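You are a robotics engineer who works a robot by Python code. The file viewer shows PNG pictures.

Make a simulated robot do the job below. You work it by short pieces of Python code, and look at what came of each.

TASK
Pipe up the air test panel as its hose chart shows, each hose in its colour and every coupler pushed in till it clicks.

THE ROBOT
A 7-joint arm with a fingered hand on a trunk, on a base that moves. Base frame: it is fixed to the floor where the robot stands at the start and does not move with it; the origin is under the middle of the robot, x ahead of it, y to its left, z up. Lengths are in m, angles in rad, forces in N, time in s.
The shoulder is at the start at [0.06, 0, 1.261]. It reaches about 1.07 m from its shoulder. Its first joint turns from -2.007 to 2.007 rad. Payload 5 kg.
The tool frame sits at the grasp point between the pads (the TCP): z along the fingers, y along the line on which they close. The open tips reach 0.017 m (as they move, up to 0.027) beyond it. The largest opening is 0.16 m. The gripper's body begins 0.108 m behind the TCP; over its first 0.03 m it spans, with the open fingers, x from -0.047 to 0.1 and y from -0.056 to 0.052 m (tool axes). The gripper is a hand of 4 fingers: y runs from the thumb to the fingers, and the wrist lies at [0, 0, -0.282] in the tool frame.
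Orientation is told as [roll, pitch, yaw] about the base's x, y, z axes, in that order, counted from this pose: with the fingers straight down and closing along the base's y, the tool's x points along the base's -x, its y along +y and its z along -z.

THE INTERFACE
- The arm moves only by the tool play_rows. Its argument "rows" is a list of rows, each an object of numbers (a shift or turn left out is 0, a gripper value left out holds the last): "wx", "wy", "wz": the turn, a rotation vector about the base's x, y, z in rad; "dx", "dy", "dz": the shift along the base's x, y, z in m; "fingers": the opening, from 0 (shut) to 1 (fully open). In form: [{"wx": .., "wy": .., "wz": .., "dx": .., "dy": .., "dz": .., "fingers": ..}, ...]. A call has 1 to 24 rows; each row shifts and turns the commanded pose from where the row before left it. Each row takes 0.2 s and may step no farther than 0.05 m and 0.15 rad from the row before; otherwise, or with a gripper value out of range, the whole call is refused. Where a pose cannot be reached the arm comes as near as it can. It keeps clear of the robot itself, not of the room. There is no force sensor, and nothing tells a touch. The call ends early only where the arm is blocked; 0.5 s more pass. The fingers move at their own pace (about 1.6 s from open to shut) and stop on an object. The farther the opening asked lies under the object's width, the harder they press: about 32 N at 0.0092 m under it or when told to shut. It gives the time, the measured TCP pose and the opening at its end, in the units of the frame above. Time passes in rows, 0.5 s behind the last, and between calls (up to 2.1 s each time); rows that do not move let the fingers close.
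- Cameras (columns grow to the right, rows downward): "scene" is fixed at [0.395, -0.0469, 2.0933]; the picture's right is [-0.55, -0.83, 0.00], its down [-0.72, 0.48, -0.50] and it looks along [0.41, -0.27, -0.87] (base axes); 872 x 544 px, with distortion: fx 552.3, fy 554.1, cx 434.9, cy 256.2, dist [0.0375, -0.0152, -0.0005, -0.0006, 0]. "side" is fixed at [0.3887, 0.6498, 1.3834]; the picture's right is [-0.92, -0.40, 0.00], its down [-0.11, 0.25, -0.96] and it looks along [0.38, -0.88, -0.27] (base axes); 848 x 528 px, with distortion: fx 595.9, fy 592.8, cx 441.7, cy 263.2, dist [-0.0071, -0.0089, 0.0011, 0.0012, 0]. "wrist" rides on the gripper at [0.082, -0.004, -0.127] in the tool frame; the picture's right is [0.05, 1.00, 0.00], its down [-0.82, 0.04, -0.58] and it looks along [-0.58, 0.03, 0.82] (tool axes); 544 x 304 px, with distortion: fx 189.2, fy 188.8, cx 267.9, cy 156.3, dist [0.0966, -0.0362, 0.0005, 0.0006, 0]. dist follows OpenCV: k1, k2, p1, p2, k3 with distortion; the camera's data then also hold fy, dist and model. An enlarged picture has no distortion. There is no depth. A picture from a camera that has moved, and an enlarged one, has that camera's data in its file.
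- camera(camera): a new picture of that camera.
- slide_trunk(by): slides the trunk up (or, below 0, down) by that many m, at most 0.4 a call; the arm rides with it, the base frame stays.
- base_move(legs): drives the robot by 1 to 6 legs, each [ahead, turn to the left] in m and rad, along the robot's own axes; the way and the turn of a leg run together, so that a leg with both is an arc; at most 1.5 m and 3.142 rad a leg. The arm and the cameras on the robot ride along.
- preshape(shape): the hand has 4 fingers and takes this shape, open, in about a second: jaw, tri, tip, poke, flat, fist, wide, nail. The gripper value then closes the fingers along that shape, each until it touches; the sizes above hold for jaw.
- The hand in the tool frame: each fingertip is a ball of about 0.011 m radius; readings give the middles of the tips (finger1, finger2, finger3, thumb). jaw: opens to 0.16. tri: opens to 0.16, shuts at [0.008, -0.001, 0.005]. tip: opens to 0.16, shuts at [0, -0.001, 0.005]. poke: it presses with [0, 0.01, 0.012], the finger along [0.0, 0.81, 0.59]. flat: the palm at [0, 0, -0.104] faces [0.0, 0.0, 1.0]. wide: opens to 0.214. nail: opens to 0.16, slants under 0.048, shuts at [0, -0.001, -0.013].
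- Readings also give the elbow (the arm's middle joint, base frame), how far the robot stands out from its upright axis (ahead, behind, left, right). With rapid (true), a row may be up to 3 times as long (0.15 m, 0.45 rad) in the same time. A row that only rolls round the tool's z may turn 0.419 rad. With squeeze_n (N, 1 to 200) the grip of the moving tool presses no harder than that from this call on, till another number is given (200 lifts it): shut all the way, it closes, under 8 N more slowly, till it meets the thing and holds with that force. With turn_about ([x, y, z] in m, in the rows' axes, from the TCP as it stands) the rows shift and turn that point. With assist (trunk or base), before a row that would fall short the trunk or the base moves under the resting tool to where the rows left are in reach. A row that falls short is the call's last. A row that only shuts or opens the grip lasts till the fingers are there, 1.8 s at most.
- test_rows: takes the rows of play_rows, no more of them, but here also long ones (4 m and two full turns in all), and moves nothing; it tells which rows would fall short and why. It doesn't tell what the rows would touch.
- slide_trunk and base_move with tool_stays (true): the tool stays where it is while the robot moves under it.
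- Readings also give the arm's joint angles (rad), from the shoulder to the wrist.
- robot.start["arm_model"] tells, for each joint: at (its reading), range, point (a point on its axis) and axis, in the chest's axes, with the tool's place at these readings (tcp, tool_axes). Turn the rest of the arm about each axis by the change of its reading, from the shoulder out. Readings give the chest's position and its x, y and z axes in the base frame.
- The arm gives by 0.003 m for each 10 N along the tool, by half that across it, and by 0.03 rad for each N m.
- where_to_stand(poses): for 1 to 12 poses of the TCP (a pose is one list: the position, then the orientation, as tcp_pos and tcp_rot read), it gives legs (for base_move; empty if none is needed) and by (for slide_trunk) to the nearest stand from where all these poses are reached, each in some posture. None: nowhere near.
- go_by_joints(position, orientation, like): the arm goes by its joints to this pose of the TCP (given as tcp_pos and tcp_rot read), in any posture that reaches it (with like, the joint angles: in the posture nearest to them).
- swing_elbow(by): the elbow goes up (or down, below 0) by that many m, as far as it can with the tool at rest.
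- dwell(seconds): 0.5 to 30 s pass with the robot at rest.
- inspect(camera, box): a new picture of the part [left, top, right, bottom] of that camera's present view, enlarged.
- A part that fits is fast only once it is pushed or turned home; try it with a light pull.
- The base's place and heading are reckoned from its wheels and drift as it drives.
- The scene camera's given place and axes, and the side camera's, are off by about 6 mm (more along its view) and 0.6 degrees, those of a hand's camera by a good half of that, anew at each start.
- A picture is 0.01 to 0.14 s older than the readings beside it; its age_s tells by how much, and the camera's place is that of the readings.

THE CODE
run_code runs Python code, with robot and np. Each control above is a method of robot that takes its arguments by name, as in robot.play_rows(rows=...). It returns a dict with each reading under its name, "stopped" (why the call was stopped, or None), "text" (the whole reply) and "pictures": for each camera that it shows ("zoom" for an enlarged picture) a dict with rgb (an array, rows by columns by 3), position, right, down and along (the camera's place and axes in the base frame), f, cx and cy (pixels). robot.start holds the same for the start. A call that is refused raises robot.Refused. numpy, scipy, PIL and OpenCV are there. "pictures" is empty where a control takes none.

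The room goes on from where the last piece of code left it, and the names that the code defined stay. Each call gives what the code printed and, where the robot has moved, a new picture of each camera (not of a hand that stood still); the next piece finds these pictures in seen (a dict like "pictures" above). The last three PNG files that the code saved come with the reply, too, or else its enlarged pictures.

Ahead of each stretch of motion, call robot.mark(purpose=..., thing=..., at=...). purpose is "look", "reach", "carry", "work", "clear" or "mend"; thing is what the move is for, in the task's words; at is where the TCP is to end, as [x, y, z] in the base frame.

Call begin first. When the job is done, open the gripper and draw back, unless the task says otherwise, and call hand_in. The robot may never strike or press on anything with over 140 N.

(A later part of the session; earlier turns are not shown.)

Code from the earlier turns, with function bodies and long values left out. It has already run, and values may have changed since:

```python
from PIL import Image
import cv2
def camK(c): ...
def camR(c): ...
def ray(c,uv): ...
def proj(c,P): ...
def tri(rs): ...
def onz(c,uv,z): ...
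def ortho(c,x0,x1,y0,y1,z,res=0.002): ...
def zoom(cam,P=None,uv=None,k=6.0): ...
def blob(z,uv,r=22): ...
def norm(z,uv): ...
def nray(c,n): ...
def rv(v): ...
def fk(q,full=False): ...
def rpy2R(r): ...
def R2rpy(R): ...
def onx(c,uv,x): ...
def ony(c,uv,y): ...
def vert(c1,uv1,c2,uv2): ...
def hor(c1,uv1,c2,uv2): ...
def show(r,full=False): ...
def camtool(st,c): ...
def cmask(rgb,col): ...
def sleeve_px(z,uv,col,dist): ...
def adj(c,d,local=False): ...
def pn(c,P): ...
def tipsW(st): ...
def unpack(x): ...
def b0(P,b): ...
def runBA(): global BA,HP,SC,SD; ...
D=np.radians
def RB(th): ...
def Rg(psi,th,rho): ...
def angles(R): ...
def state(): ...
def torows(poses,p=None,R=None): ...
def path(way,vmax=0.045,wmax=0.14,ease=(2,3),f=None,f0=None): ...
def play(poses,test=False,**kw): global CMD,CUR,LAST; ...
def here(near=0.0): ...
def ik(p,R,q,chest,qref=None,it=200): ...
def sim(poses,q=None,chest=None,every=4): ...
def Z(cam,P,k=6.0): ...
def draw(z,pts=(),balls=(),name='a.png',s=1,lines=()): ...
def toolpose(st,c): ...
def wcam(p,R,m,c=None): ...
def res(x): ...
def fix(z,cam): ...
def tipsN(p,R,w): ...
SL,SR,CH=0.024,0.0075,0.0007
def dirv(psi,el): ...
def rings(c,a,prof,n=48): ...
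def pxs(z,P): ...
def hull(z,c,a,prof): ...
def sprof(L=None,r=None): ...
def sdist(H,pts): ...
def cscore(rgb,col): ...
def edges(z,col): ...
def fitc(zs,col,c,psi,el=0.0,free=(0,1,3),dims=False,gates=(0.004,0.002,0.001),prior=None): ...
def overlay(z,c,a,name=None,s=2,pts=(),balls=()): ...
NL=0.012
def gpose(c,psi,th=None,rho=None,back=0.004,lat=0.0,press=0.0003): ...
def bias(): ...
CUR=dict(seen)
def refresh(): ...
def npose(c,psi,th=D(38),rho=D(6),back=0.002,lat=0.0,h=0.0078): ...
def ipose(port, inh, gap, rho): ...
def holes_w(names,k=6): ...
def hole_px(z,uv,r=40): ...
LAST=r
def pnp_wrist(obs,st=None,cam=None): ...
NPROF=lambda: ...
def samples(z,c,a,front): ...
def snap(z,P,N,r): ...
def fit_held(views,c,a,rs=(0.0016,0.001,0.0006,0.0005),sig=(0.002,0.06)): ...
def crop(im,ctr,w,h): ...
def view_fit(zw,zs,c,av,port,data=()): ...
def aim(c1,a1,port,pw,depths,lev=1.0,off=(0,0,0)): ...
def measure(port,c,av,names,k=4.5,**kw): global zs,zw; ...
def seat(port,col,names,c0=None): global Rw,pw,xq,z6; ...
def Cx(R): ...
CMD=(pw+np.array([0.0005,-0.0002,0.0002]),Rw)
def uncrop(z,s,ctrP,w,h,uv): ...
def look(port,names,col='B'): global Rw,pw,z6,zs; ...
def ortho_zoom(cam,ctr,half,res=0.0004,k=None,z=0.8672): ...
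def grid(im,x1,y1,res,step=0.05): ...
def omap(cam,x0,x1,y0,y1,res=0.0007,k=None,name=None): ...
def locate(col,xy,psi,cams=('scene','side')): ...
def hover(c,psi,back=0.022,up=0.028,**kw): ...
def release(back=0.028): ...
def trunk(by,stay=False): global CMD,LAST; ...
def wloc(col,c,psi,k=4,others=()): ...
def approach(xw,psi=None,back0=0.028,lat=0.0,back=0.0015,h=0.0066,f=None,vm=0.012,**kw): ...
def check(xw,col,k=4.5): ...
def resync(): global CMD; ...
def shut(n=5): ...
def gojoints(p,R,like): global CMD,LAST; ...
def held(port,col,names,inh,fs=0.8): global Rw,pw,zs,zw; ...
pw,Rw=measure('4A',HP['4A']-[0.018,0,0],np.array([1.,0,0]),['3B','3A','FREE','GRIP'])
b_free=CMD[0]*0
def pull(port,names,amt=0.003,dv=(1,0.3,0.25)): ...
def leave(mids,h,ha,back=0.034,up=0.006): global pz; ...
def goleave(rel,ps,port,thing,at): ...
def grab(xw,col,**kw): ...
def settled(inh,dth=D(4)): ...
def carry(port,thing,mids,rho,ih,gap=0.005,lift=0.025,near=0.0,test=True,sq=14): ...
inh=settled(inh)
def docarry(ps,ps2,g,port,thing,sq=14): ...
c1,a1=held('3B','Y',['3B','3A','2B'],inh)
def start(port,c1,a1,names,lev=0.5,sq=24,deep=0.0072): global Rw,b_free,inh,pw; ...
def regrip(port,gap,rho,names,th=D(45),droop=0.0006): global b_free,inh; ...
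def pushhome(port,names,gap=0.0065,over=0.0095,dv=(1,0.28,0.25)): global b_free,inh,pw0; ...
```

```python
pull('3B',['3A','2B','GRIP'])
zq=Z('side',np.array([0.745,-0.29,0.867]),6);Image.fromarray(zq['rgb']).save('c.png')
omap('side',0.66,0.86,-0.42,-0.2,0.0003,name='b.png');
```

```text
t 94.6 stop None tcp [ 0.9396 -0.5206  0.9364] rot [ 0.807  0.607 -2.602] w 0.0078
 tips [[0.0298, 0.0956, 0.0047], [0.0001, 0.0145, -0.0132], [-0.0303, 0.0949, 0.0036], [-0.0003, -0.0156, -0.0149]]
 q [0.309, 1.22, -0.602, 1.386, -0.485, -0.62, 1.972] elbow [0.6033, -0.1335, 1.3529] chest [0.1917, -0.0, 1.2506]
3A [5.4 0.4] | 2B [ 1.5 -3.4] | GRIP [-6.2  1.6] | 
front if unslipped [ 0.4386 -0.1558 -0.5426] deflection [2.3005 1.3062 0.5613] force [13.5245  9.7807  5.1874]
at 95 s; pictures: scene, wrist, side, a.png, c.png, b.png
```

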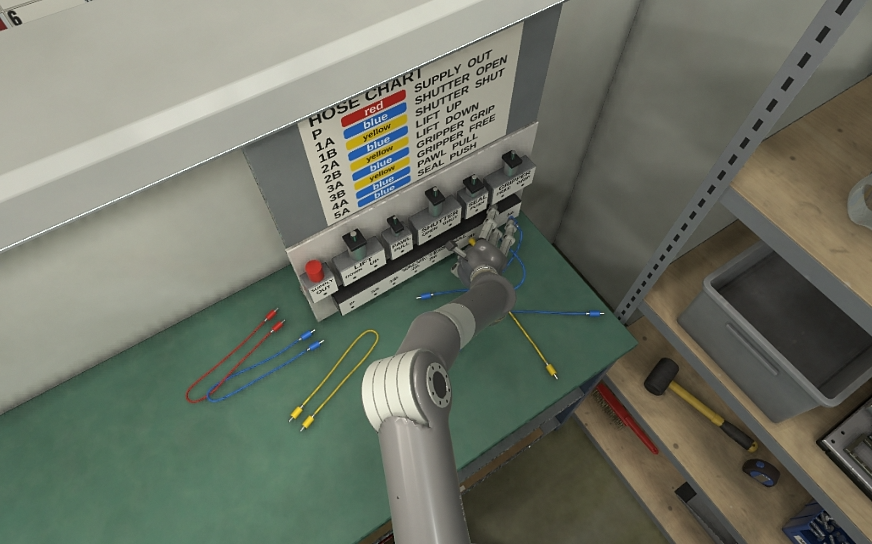

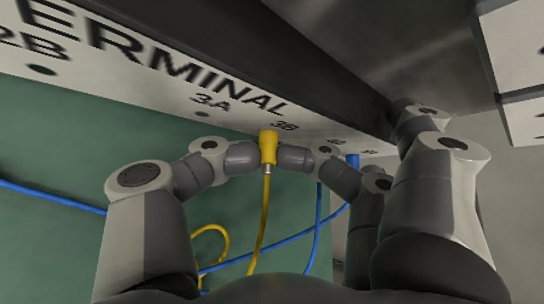

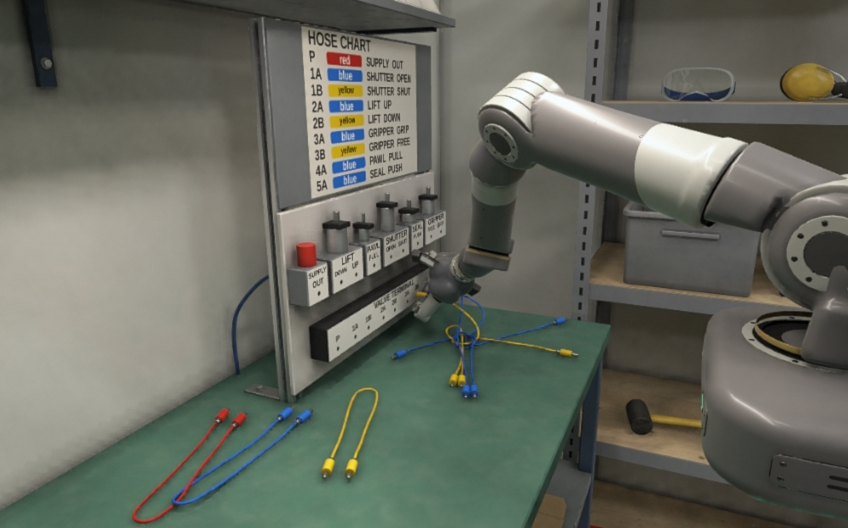

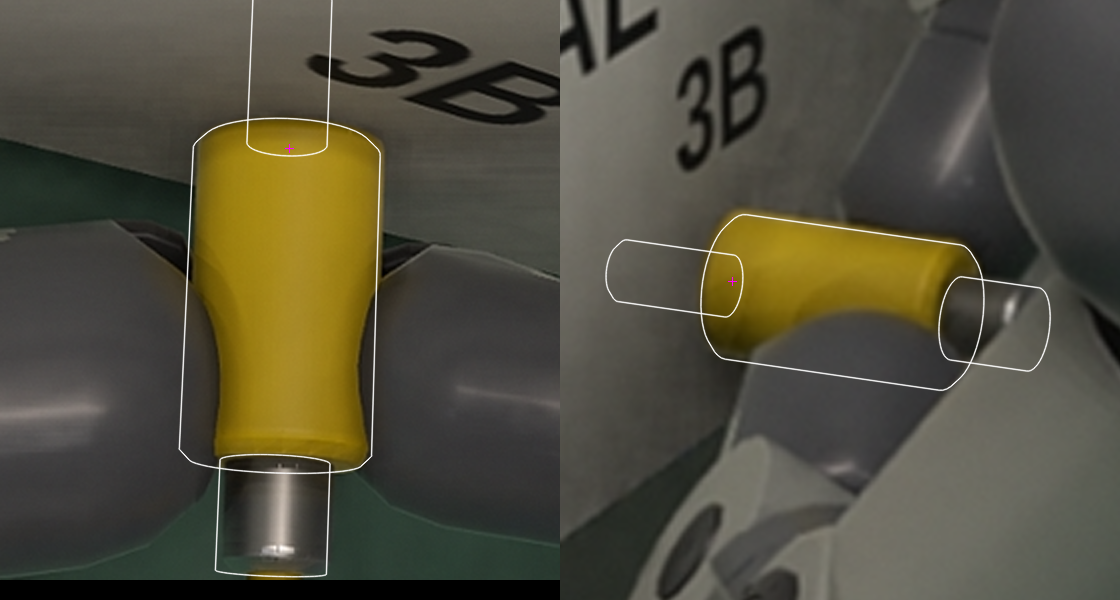

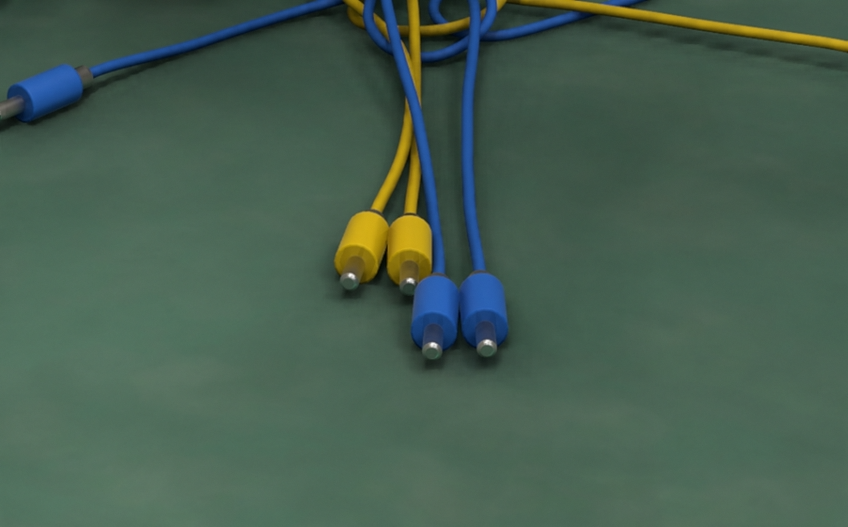

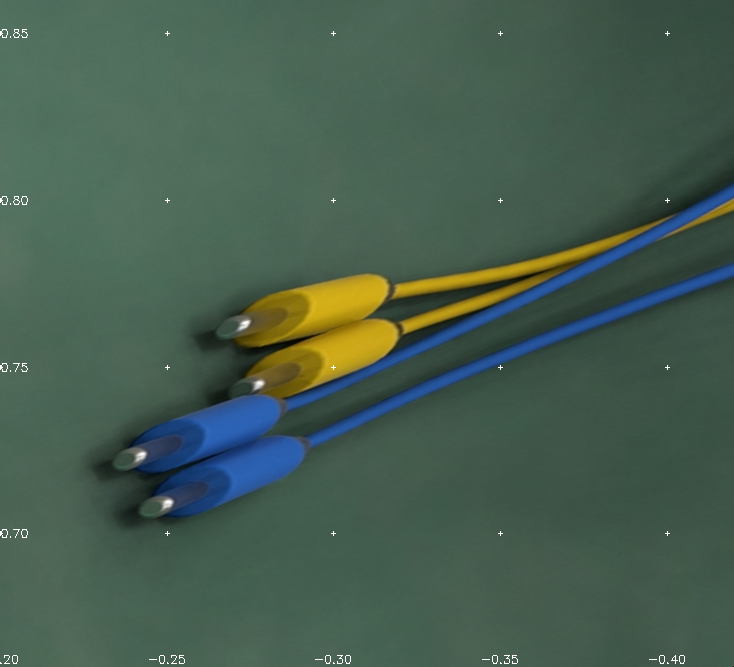

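```python
xc=np.array([0.718,-0.269,0.8674,D(112)])
h,ha=hover(xc[:3],xc[3],back=0.028,up=0.030,lat=0.007,rho=D(9))
rel,ps=leave([([0.82,-0.42,0.975],[50,38,20])],h,ha);print(len(ps))
q=sim(ps,every=3);play(ps,test=True);
```

```text
17
0 [ 0.3   1.2  -0.61  1.44 -0.45 -0.66  1.95] 0.0 elbow [ 0.6  -0.13  1.36] wrist [ 0.72 -0.4   1.1 ]
3 [ 0.43  1.04 -0.56  1.6  -0.84 -0.94  2.1 ] 0.0 elbow [ 0.56 -0.17  1.42] wrist [ 0.65 -0.44  1.14]
6 [ 0.53  1.03 -0.55  1.46 -1.25 -1.28  2.34] 0.0 elbow [ 0.54 -0.2   1.42] wrist [ 0.65 -0.49  1.18]
9 [ 0.6   1.1  -0.51  1.29 -1.45 -1.61  2.4 ] 0.0 elbow [ 0.54 -0.22  1.4 ] wrist [ 0.67 -0.52  1.18]
12 [ 0.58  1.19 -0.49  1.15 -1.59 -1.83  2.34] 0.0 elbow [ 0.55 -0.22  1.36] wrist [ 0.71 -0.51  1.16]
15 [ 0.5   1.26 -0.5   1.11 -1.7  -1.9   2.2 ] 0.0 elbow [ 0.58 -0.2   1.34] wrist [ 0.75 -0.48  1.12]
16 [ 0.49  1.27 -0.51  1.11 -1.71 -1.9   2.18] 0.0 elbow [ 0.58 -0.19  1.33] wrist [ 0.76 -0.47  1.12]
every row is in reach
fingertips at the last pose, as now bent (base frame): [[0.8, -0.24, 0.929], [0.738, -0.302, 0.911], [0.822, -0.282, 0.892], [0.711, -0.314, 0.908]]
at 95 s; pictures: scene, wrist, side
```

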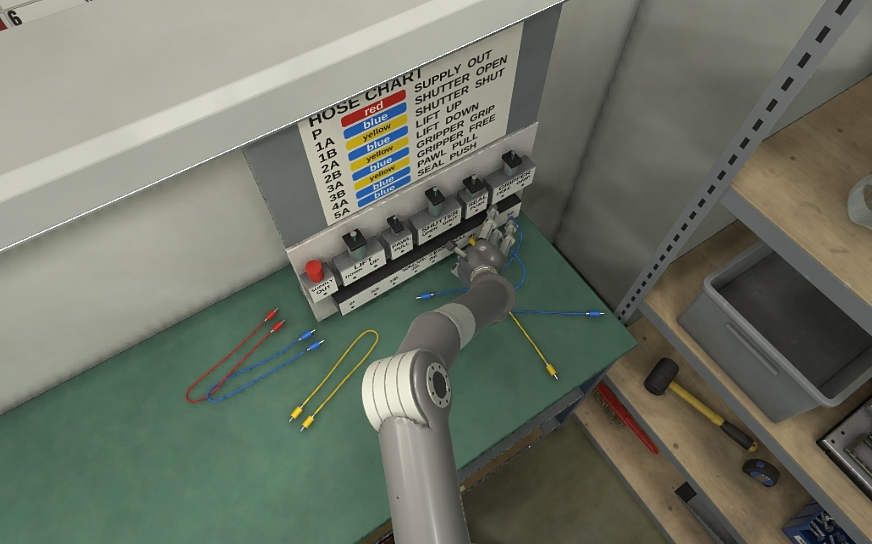

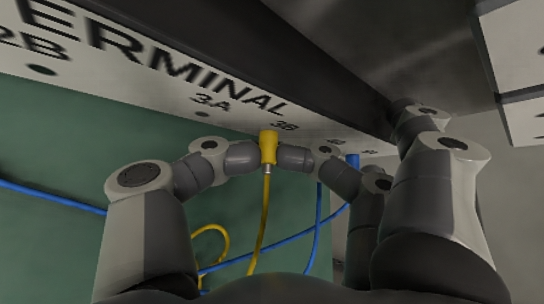

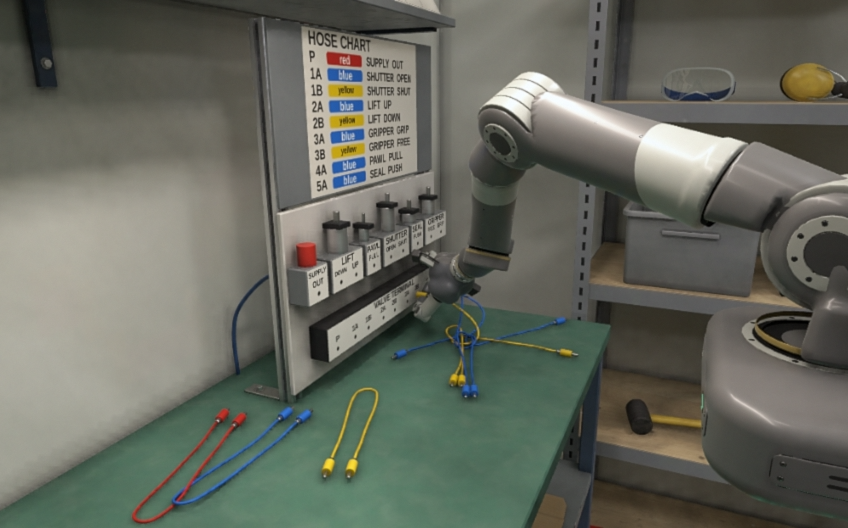

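```python
refresh()
Image.fromarray(CUR['scene']['rgb']).save('a.png');Image.fromarray(CUR['side']['rgb']).save('b.png')
omap('scene',0.52,1.15,-0.75,0.2,0.0009,name='c.png');
```

```text
at 95 s; pictures: a.png, b.png, c.png
```

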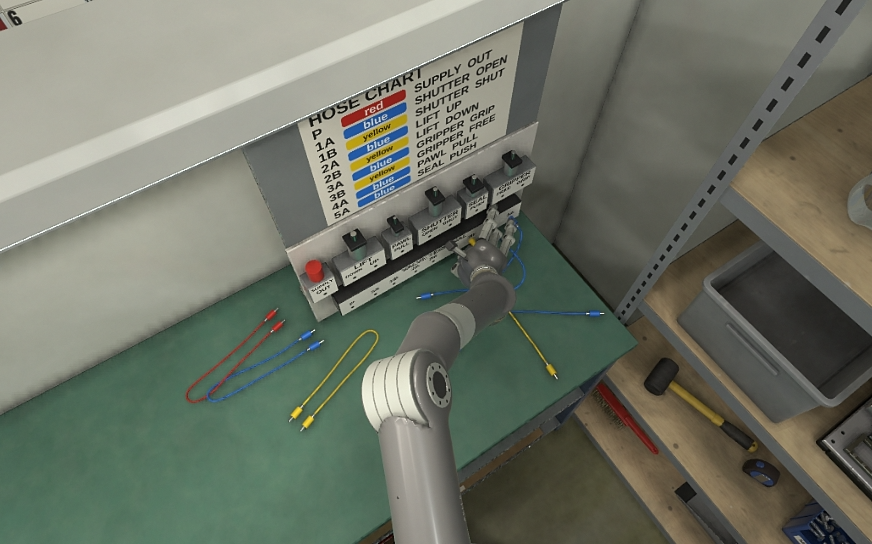

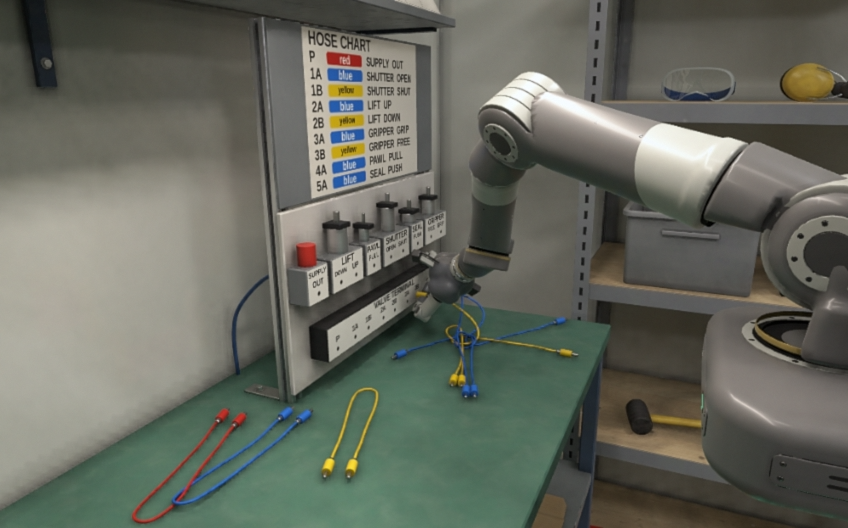

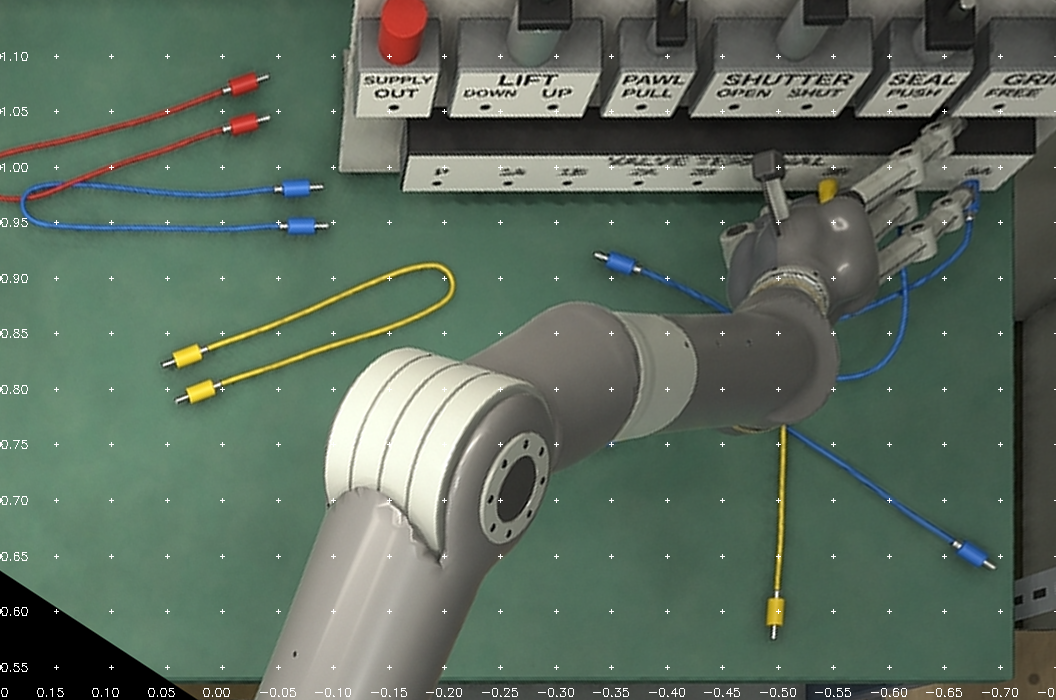

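```python
z=robot.inspect(camera='side',box=[170,250,370,410])['pictures']['zoom'];Image.fromarray(z['rgb']).save('a.png')
a=ortho(fix(CUR['scene'],'scene'),0.4,1.3,-0.9,0.9,0.86,0.002);b=ortho(fix(CUR['side'],'side'),0.4,1.3,-0.9,0.9,0.86,0.002)
Image.fromarray(np.vstack([grid(a,1.3,0.9,0.002,0.1),grid(b,1.3,0.9,0.002,0.1)])).save('b.png')
```

```text
at 95 s; pictures: a.png, b.png
```

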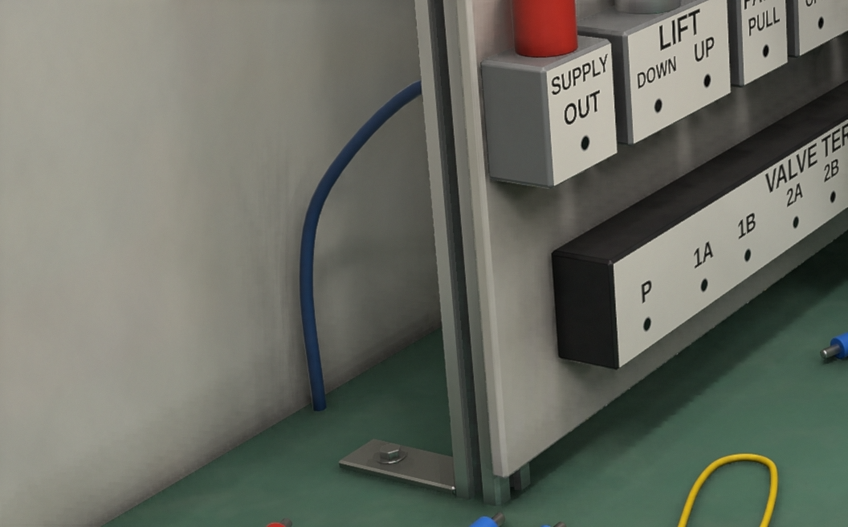

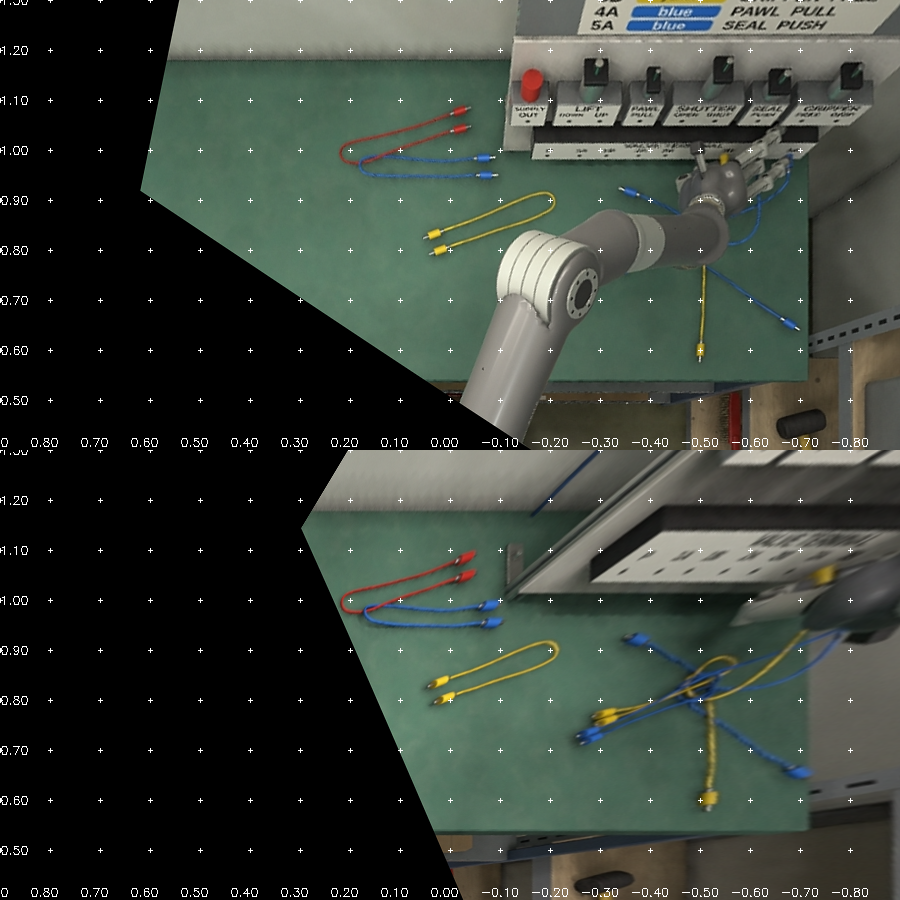

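```python
xc=np.array([0.718,-0.269,0.8674,D(112)]); h,ha=hover(xc[:3],xc[3],back=0.028,up=0.030,lat=0.007,rho=D(9)); rel,ps=leave([([0.82,-0.42,0.975],[50,38,20])],h,ha)
q=sim(ps,every=5)
goleave(rel,ps,'3B','third blue hose coupler',xc[:3])
z=Z('wrist',xc[:3],2.5);Image.fromarray(z['rgb']).save('b.png')
xw,z=wloc('B',xc[:3],xc[3],3.5)
```

```text
0 [ 0.3   1.2  -0.61  1.44 -0.45 -0.66  1.95] 0.0 elbow [ 0.6  -0.13  1.36] wrist [ 0.72 -0.4   1.1 ]
5 [ 0.51  1.02 -0.55  1.52 -1.15 -1.16  2.28] 0.0 elbow [ 0.55 -0.19  1.42] wrist [ 0.64 -0.47  1.17]
10 [ 0.6   1.13 -0.5   1.23 -1.5  -1.69  2.4 ] 0.0 elbow [ 0.54 -0.22  1.39] wrist [ 0.68 -0.52  1.18]
15 [ 0.5   1.26 -0.5   1.11 -1.7  -1.9   2.2 ] 0.0 elbow [ 0.58 -0.2   1.34] wrist [ 0.75 -0.48  1.12]
16 [ 0.49  1.27 -0.51  1.11 -1.71 -1.9   2.18] 0.0 elbow [ 0.58 -0.19  1.33] wrist [ 0.76 -0.47  1.12]
t 99.2 stop None tcp [ 0.7229 -0.2998  0.8994] rot [ 0.203  0.656 -1.064] w 0.0224
 tips [[0.0303, 0.1251, -0.015], [0.0, 0.0226, -0.0124], [-0.0293, 0.1249, -0.0151], [-0.0001, -0.0227, -0.0133]]
 q [0.48, 1.271, -0.531, 1.114, -1.676, -1.916, 2.171] elbow [0.5793, -0.1915, 1.3334] chest [0.1917, -0.0012, 1.2513]
cmd-meas [ 0.2994  0.9609 -0.0918] [111.8436  38.0781   9.2209]
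coupler [ 0.7178 -0.2697  0.8674] 112.9275059658947 4.548917582637889e-05 [186]
at 99 s; pictures: scene, wrist, side, b.png, a.png
```

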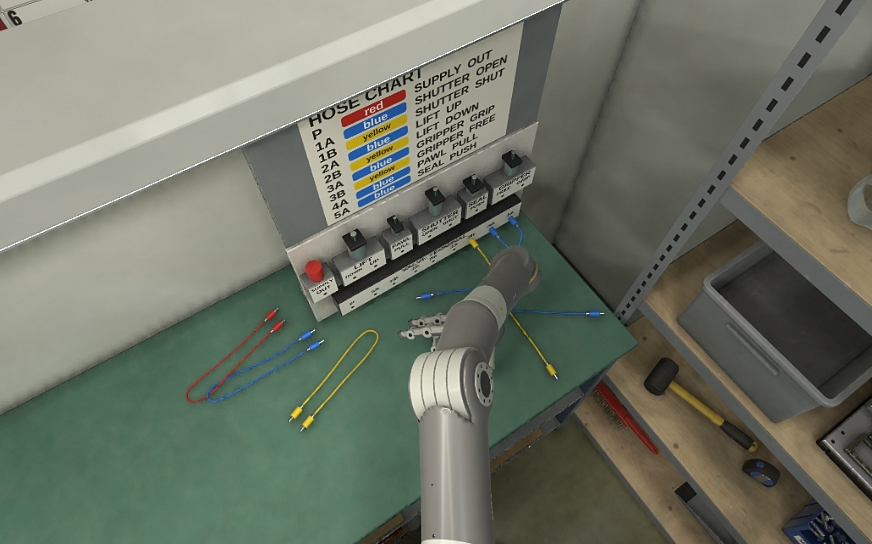

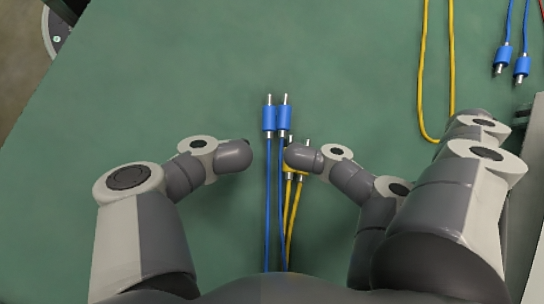

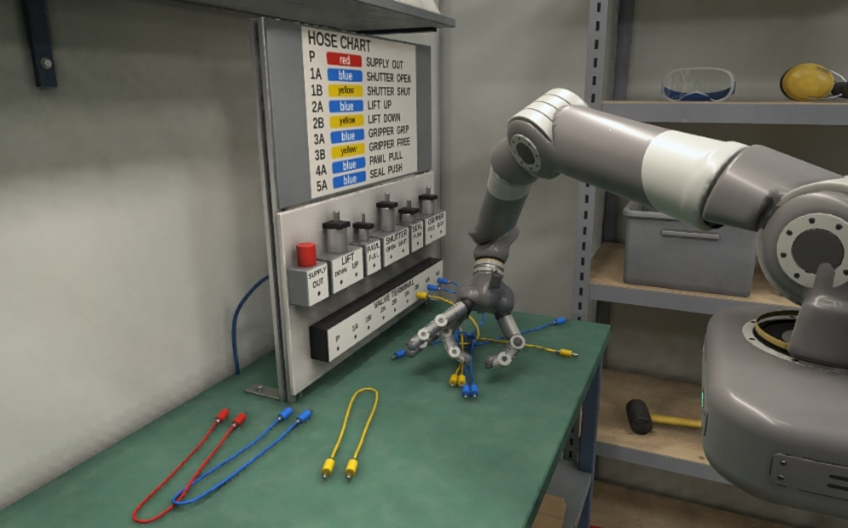

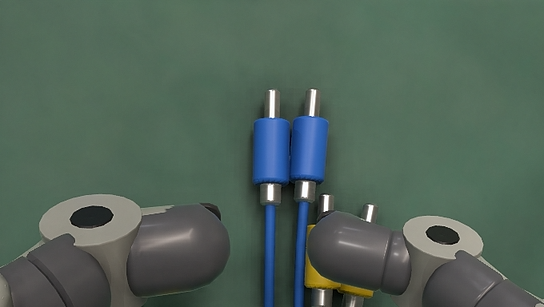

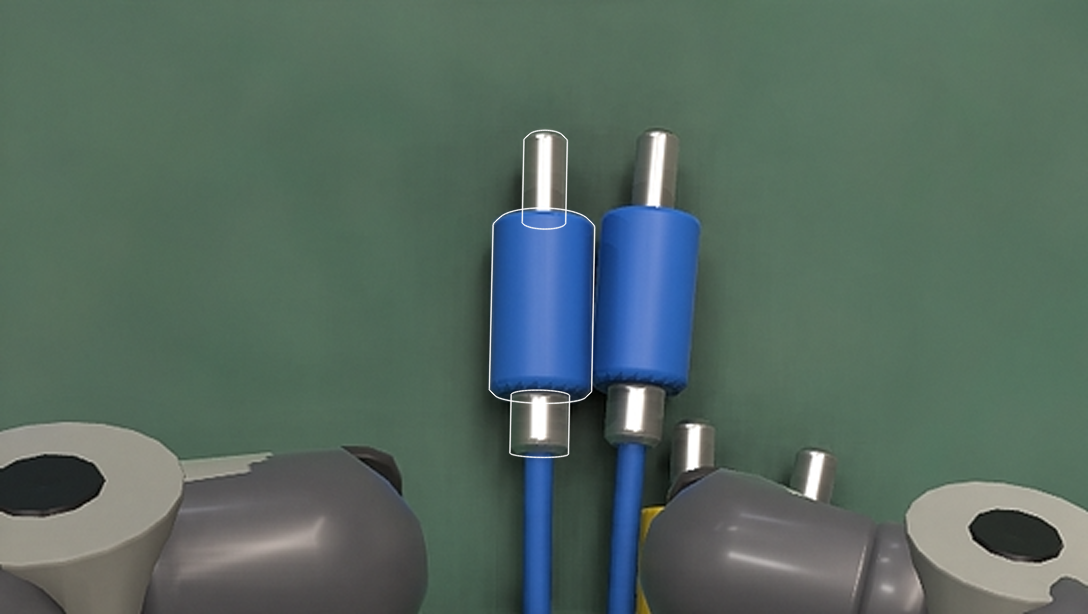

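```python
NC=np.array([-0.0065,0.0135,0.0005])
def sweep(xw,along=-0.0205,right=0.0055,dist=0.030,dpsi=D(-10),rho=D(9),zt=0.8685):
    b=bias();d=dirv(xw[3],0);l=np.array([-d[1],d[0],0])
    def pose(al,lf,psi):
        a=np.array([psi,D(38),rho]);C=xw[:3]+al*d+lf*l;p=C-Rg(*a)@NC;p[2]=zt;return p+b,a
    s0=pose(along,-right,xw[3]);s1=pose(along+0.001,-right+dist,xw[3]+dpsi)
    h0=here(xw[3])
    ps=path([h0,(s0[0]+[0,0,0.013],s0[1]),s0],vmax=0.012,ease=(1,2))
    ps2=path([s0,s1],vmax=0.009,ease=(1,1))
    return ps,ps2,s1[0]
ps,ps2,e_=sweep(xw);print(len(ps),len(ps2),ps[-1][0],e_)
robot.mark(purpose='work',thing='slide the blue coupler clear of its twin',at=e_.tolist())
r=play(ps+ps2);show(r);refresh()
z=Z('wrist',CMD[0],3);Image.fromarray(cv2.resize(z['rgb'],None,fx=2,fy=2)).save('b.png')
```

```text
5 5 [ 0.7163 -0.2865  0.8684] [ 0.6884 -0.2947  0.8684]
t 101.7 stop None tcp [ 0.6884 -0.2936  0.8697] rot [ 0.202  0.652 -1.221] w 0.0218
 tips [[0.0303, 0.1251, -0.015], [0.0009, 0.0206, -0.0122], [-0.0293, 0.1249, -0.0151], [-0.0001, -0.0227, -0.0133]]
 q [0.471, 1.251, -0.569, 1.312, -1.637, -1.768, 2.056] elbow [0.5794, -0.1876, 1.3402] chest [0.1918, -0.0011, 1.2513]
at 102 s; pictures: scene, wrist, side, b.png
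```

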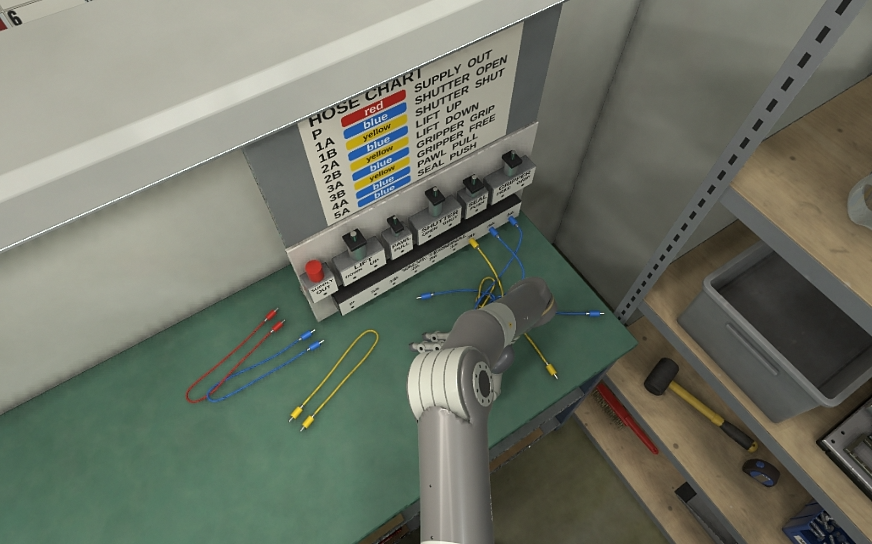

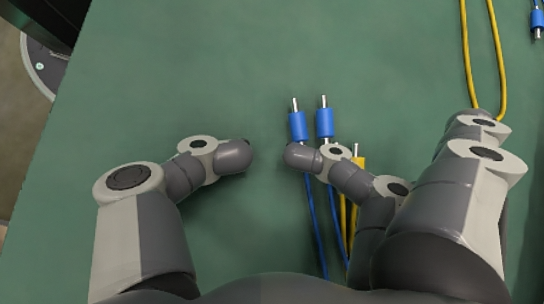

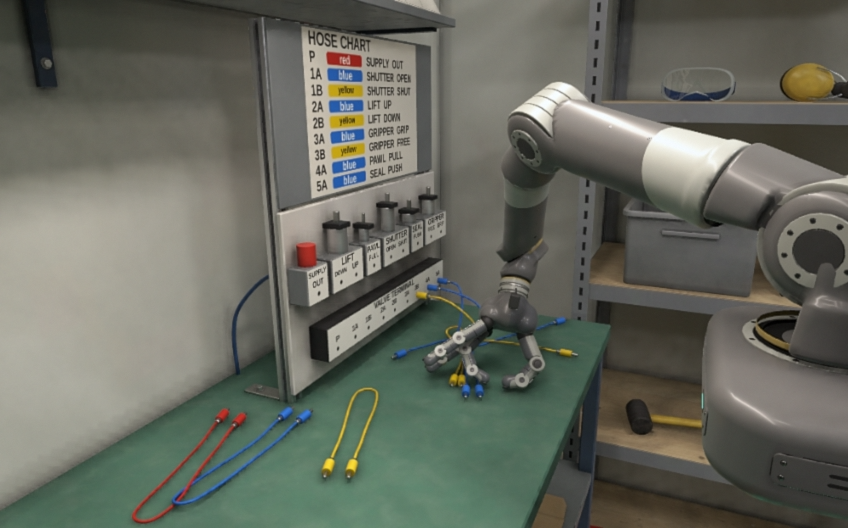

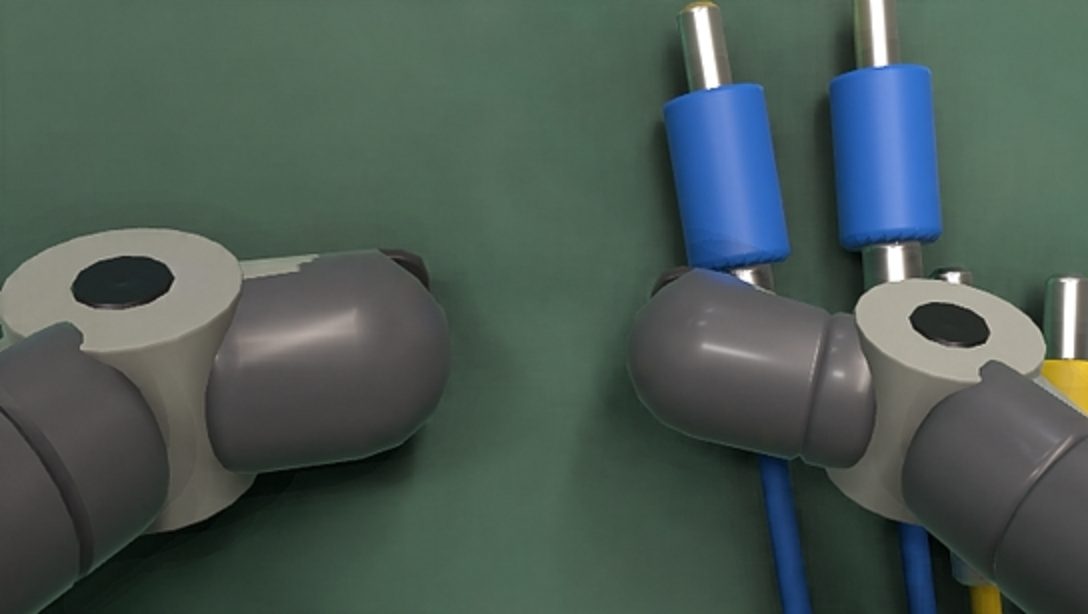

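```python
d=dirv(xw[3],0);l=np.array([-d[1],d[0],0])
z=Z('wrist',xw[:3],3.5)
xn,e,n=fitc([z],'B',xw[:3]+0.009*l,D(112),gates=(0.004,0.002,0.001));print(xn[:3],np.degrees(xn[3]),e,n)
xf,e,n=fitc([z],'B',xw[:3]-0.0143*l,D(110),gates=(0.004,0.002,0.001));print(xf[:3],np.degrees(xf[3]),e,n)
im=overlay(z,xn[:3],dirv(xn[3],0),None,2);im2=overlay(z,xf[:3],dirv(xf[3],0),None,2);Image.fromarray(np.maximum(im,im2)).save('a.png')
print((xf[:3]-xn[:3])@l,(xf[:3]-xn[:3])@d)
zs=Z('side',xn[:3],6);Image.fromarray(zs['rgb']).save('b.png')
print(LAST['fingertips'],CMD[0])
```

```text
[ 0.7083 -0.271   0.8674] 114.99024390789467 8.004687737407335e-05 [310]
[ 0.7298 -0.2609  0.8674] 109.13036343373642 8.265239109695092e-05 [309]
-0.023739373954100088 0.0008922861346468778
[[0.0303, 0.1251, -0.015], [0.0009, 0.0206, -0.0122], [-0.0293, 0.1249, -0.0151], [-0.0001, -0.0227, -0.0133]] [ 0.6884 -0.2947  0.8684]
at 102 s; pictures: a.png, b.png
```

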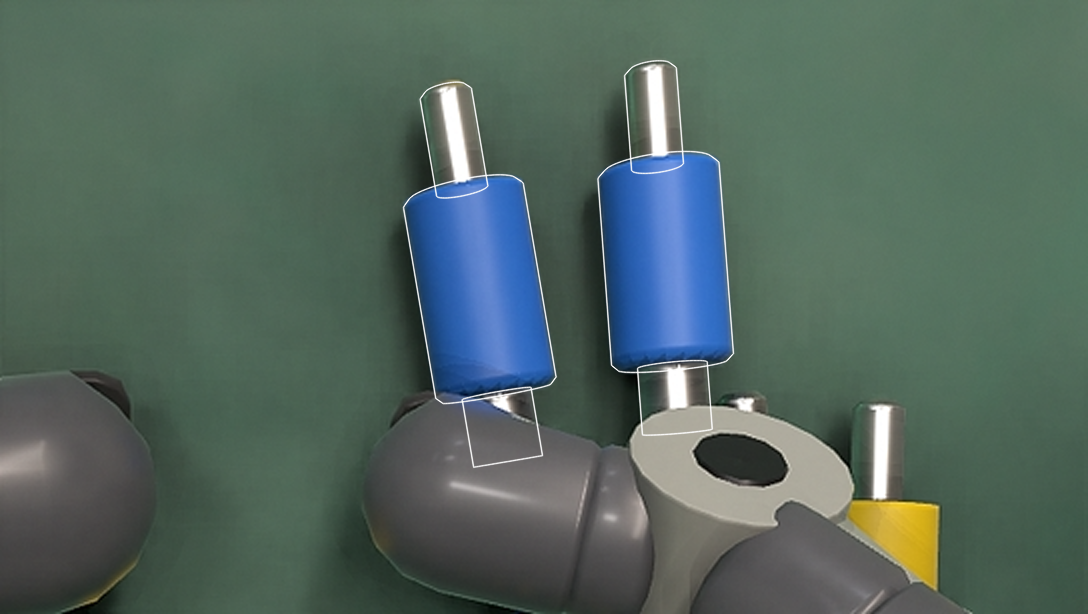

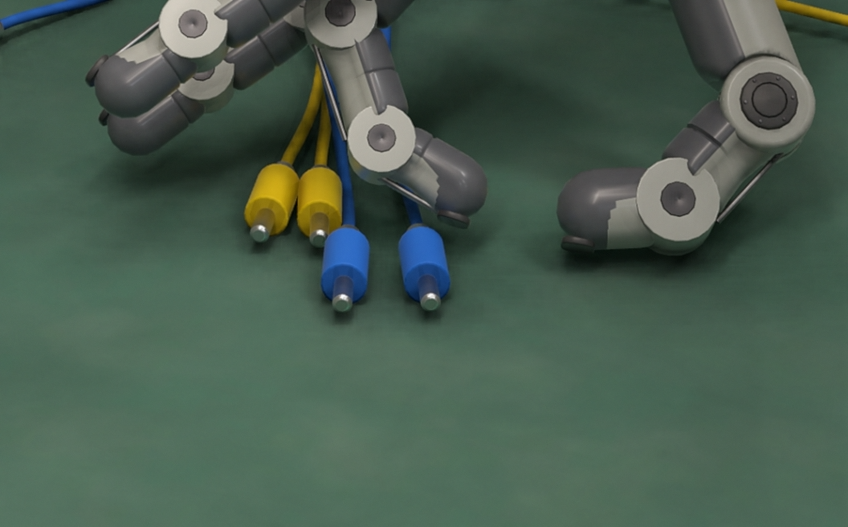

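```python
b=np.array([0.0002,0.0004,-0.0001])
d=dirv(xn[3],0);l=np.array([-d[1],d[0],0]);a=np.array([D(113),D(38),D(6.5)])
def tp(al,lf,z): p=xn[:3]+al*d+lf*l;p[2]=z;return p+b
h0=here(xn[3]);print((h0[0]-xn[:3])@d,(h0[0]-xn[:3])@l)
lf0=0.0135-0.0055
way=[h0,(h0[0]+[0,0,0.009]-0.002*l,0.7*h0[1]+0.3*a),(tp(-0.017,lf0+0.001,0.877),a),(tp(-0.017,lf0,0.8669),a)]
ps=path(way,vmax=0.009,ease=(0,1))
ps2=path([way[-1],(tp(-0.017,lf0+0.0145,0.8668),a)],vmax=0.006,ease=(0,1))
print(len(ps),len(ps2))
robot.mark(purpose='mend',thing='slide the blue coupler clear of its twin',at=ps2[-1][0].tolist())
r=play(ps+ps2);show(r);refresh()
z=Z('wrist',xn[:3],3.5)
xn2,e,n=fitc([z],'B',xn[:3]+0.012*l,D(115),gates=(0.004,0.002,0.001));print(xn2[:3],np.degrees(xn2[3]),e,n)
xf2,e,n=fitc([z],'B',xf[:3],xf[3],gates=(0.004,0.002,0.001));print(xf2[:3],np.degrees(xf2[3]),e,n)
im=overlay(z,xn2[:3],dirv(xn2[3],0),None,2);im2=overlay(z,xf2[:3],dirv(xf2[3],0),None,2);Image.fromarray(np.maximum(im,im2)).save('a.png')
print((xf2[:3]-xn2[:3])@l,(xf2[:3]-xn2[:3])@d)
zs=Z('side',xn[:3],6);Image.fromarray(zs['rgb']).save('b.png')
```

```text
-0.013067216540487904 0.02807225085786212
5 3
t 103.8 stop None tcp [ 0.6948 -0.2962  0.8667] rot [ 0.142  0.657 -1.088] w 0.0215
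 tips [[0.0303, 0.1251, -0.015], [0.0009, 0.0206, -0.0122], [-0.0293, 0.1249, -0.0151], [-0.0001, -0.0227, -0.0133]]
 q [0.45, 1.306, -0.567, 1.171, -1.705, -1.854, 2.1] elbow [0.588, -0.1849, 1.3214] chest [0.1917, -0.0013, 1.2513]
[ 0.6981 -0.2761  0.8674] 111.57520559044065 7.599480000583025e-05 [302]
[ 0.7296 -0.2618  0.8674] 108.89374373451952 8.630865221360722e-05 [290]
-0.03458238921356731 -0.0002726341833711724
at 104 s; pictures: scene, wrist, side, a.png, b.png
```

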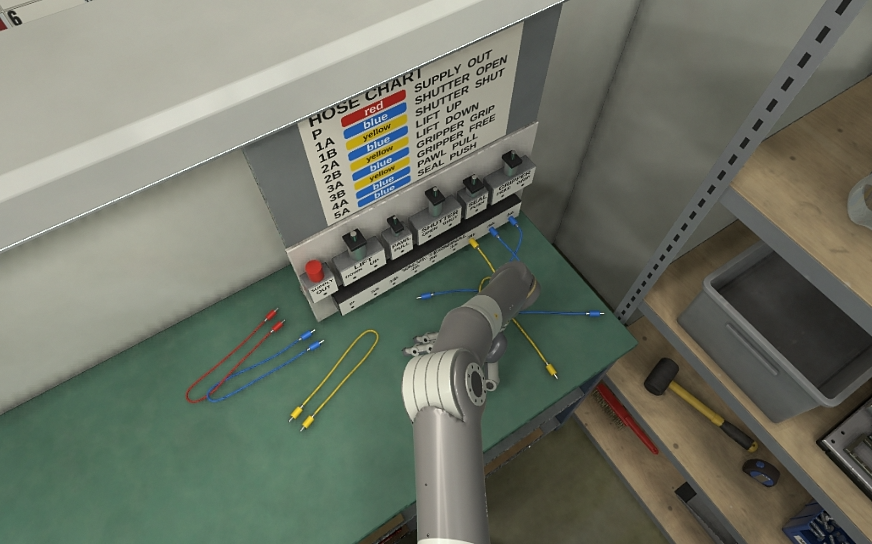

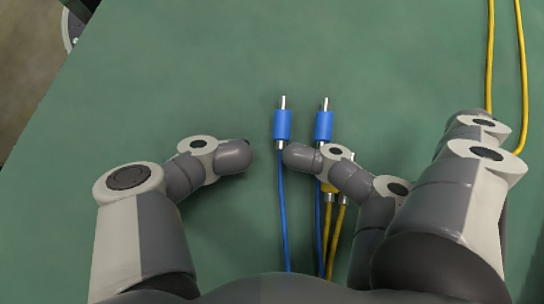

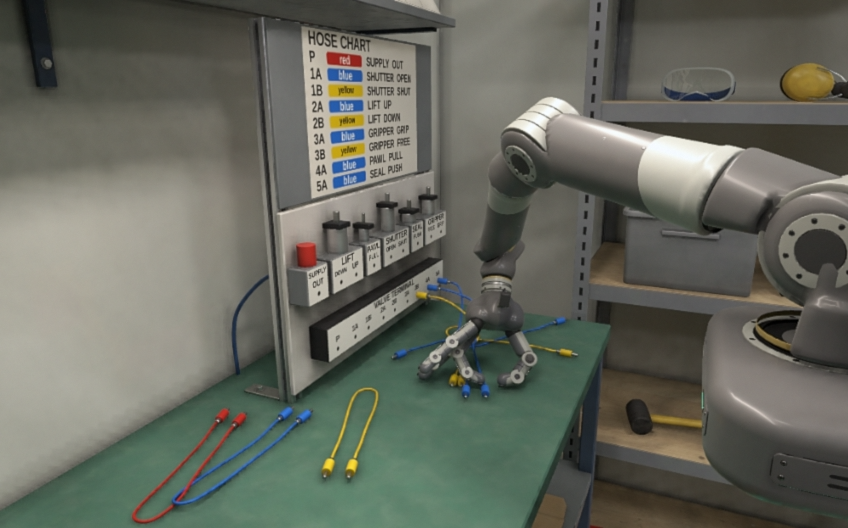

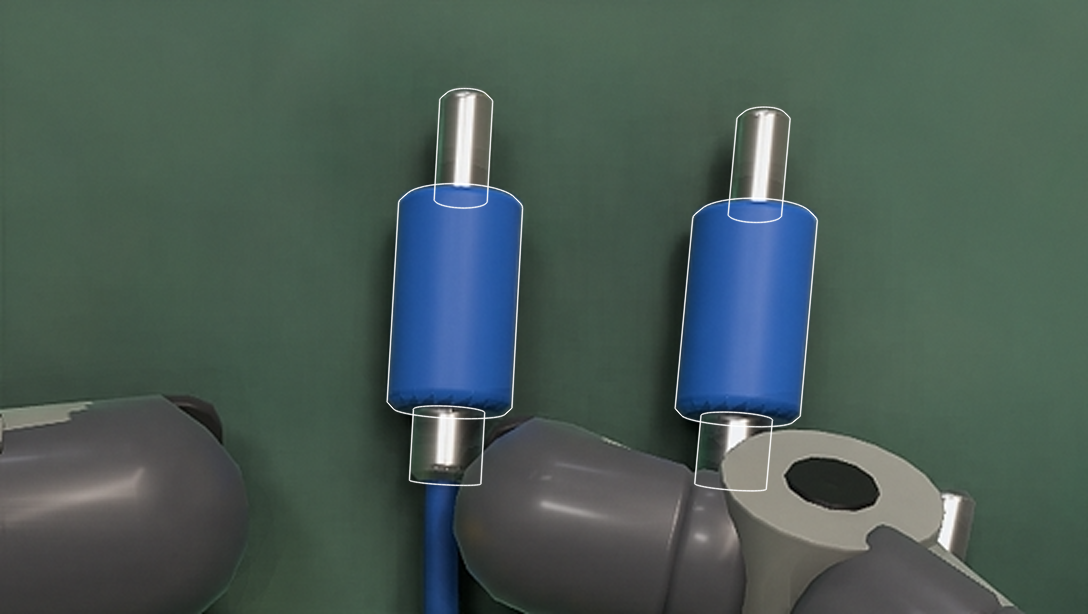

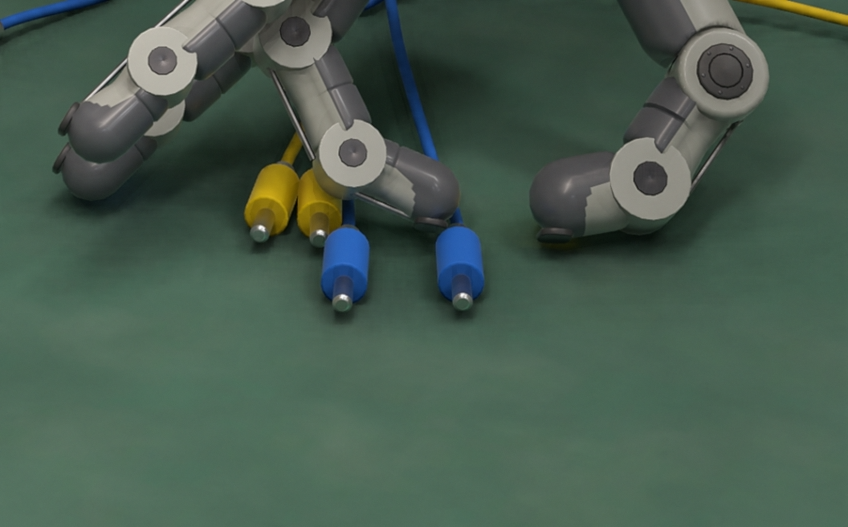

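```python
robot.mark(purpose='reach',thing='third blue hose coupler',at=[float(v) for v in xn2[:3]])
xw,inh,perp,ax=grab(xn2,'B',lat=0.001,back0=0.0155,back=0.001,h=0.0060,vm=0.008)
```

```text
q end [ 0.4076  1.282  -0.5702  1.2363 -1.7005 -1.8156  2.0932] 9.770498459227581e-06
t 105.2 stop None tcp [ 0.6977 -0.2762  0.8678] rot [ 0.137  0.664 -1.109] w 0.0216
 tips [[0.0303, 0.1251, -0.015], [0.0009, 0.0206, -0.0122], [-0.0293, 0.1249, -0.0151], [-0.0001, -0.0227, -0.0133]]
 q [0.414, 1.283, -0.569, 1.234, -1.7, -1.822, 2.094] elbow [0.5906, -0.1721, 1.3279] chest [0.1916, -0.0011, 1.2513]
coupler [ 0.702  -0.2744  0.8674] 115.28658900501584 6.0486526940662115e-05 [332]
in hand mm [-0.6495  4.7785  0.0981] [ 0.788  -0.0642  0.6124] tcp z 0.8673623046448506 cmd-meas [ 1.3091 -0.857  -0.1677] [111.5832  38.2527   6.1758]
below TCP mm 0.4750335875216048 ahead mm -0.7585764342752153
at 105 s; pictures: scene, wrist, side, a.png
```

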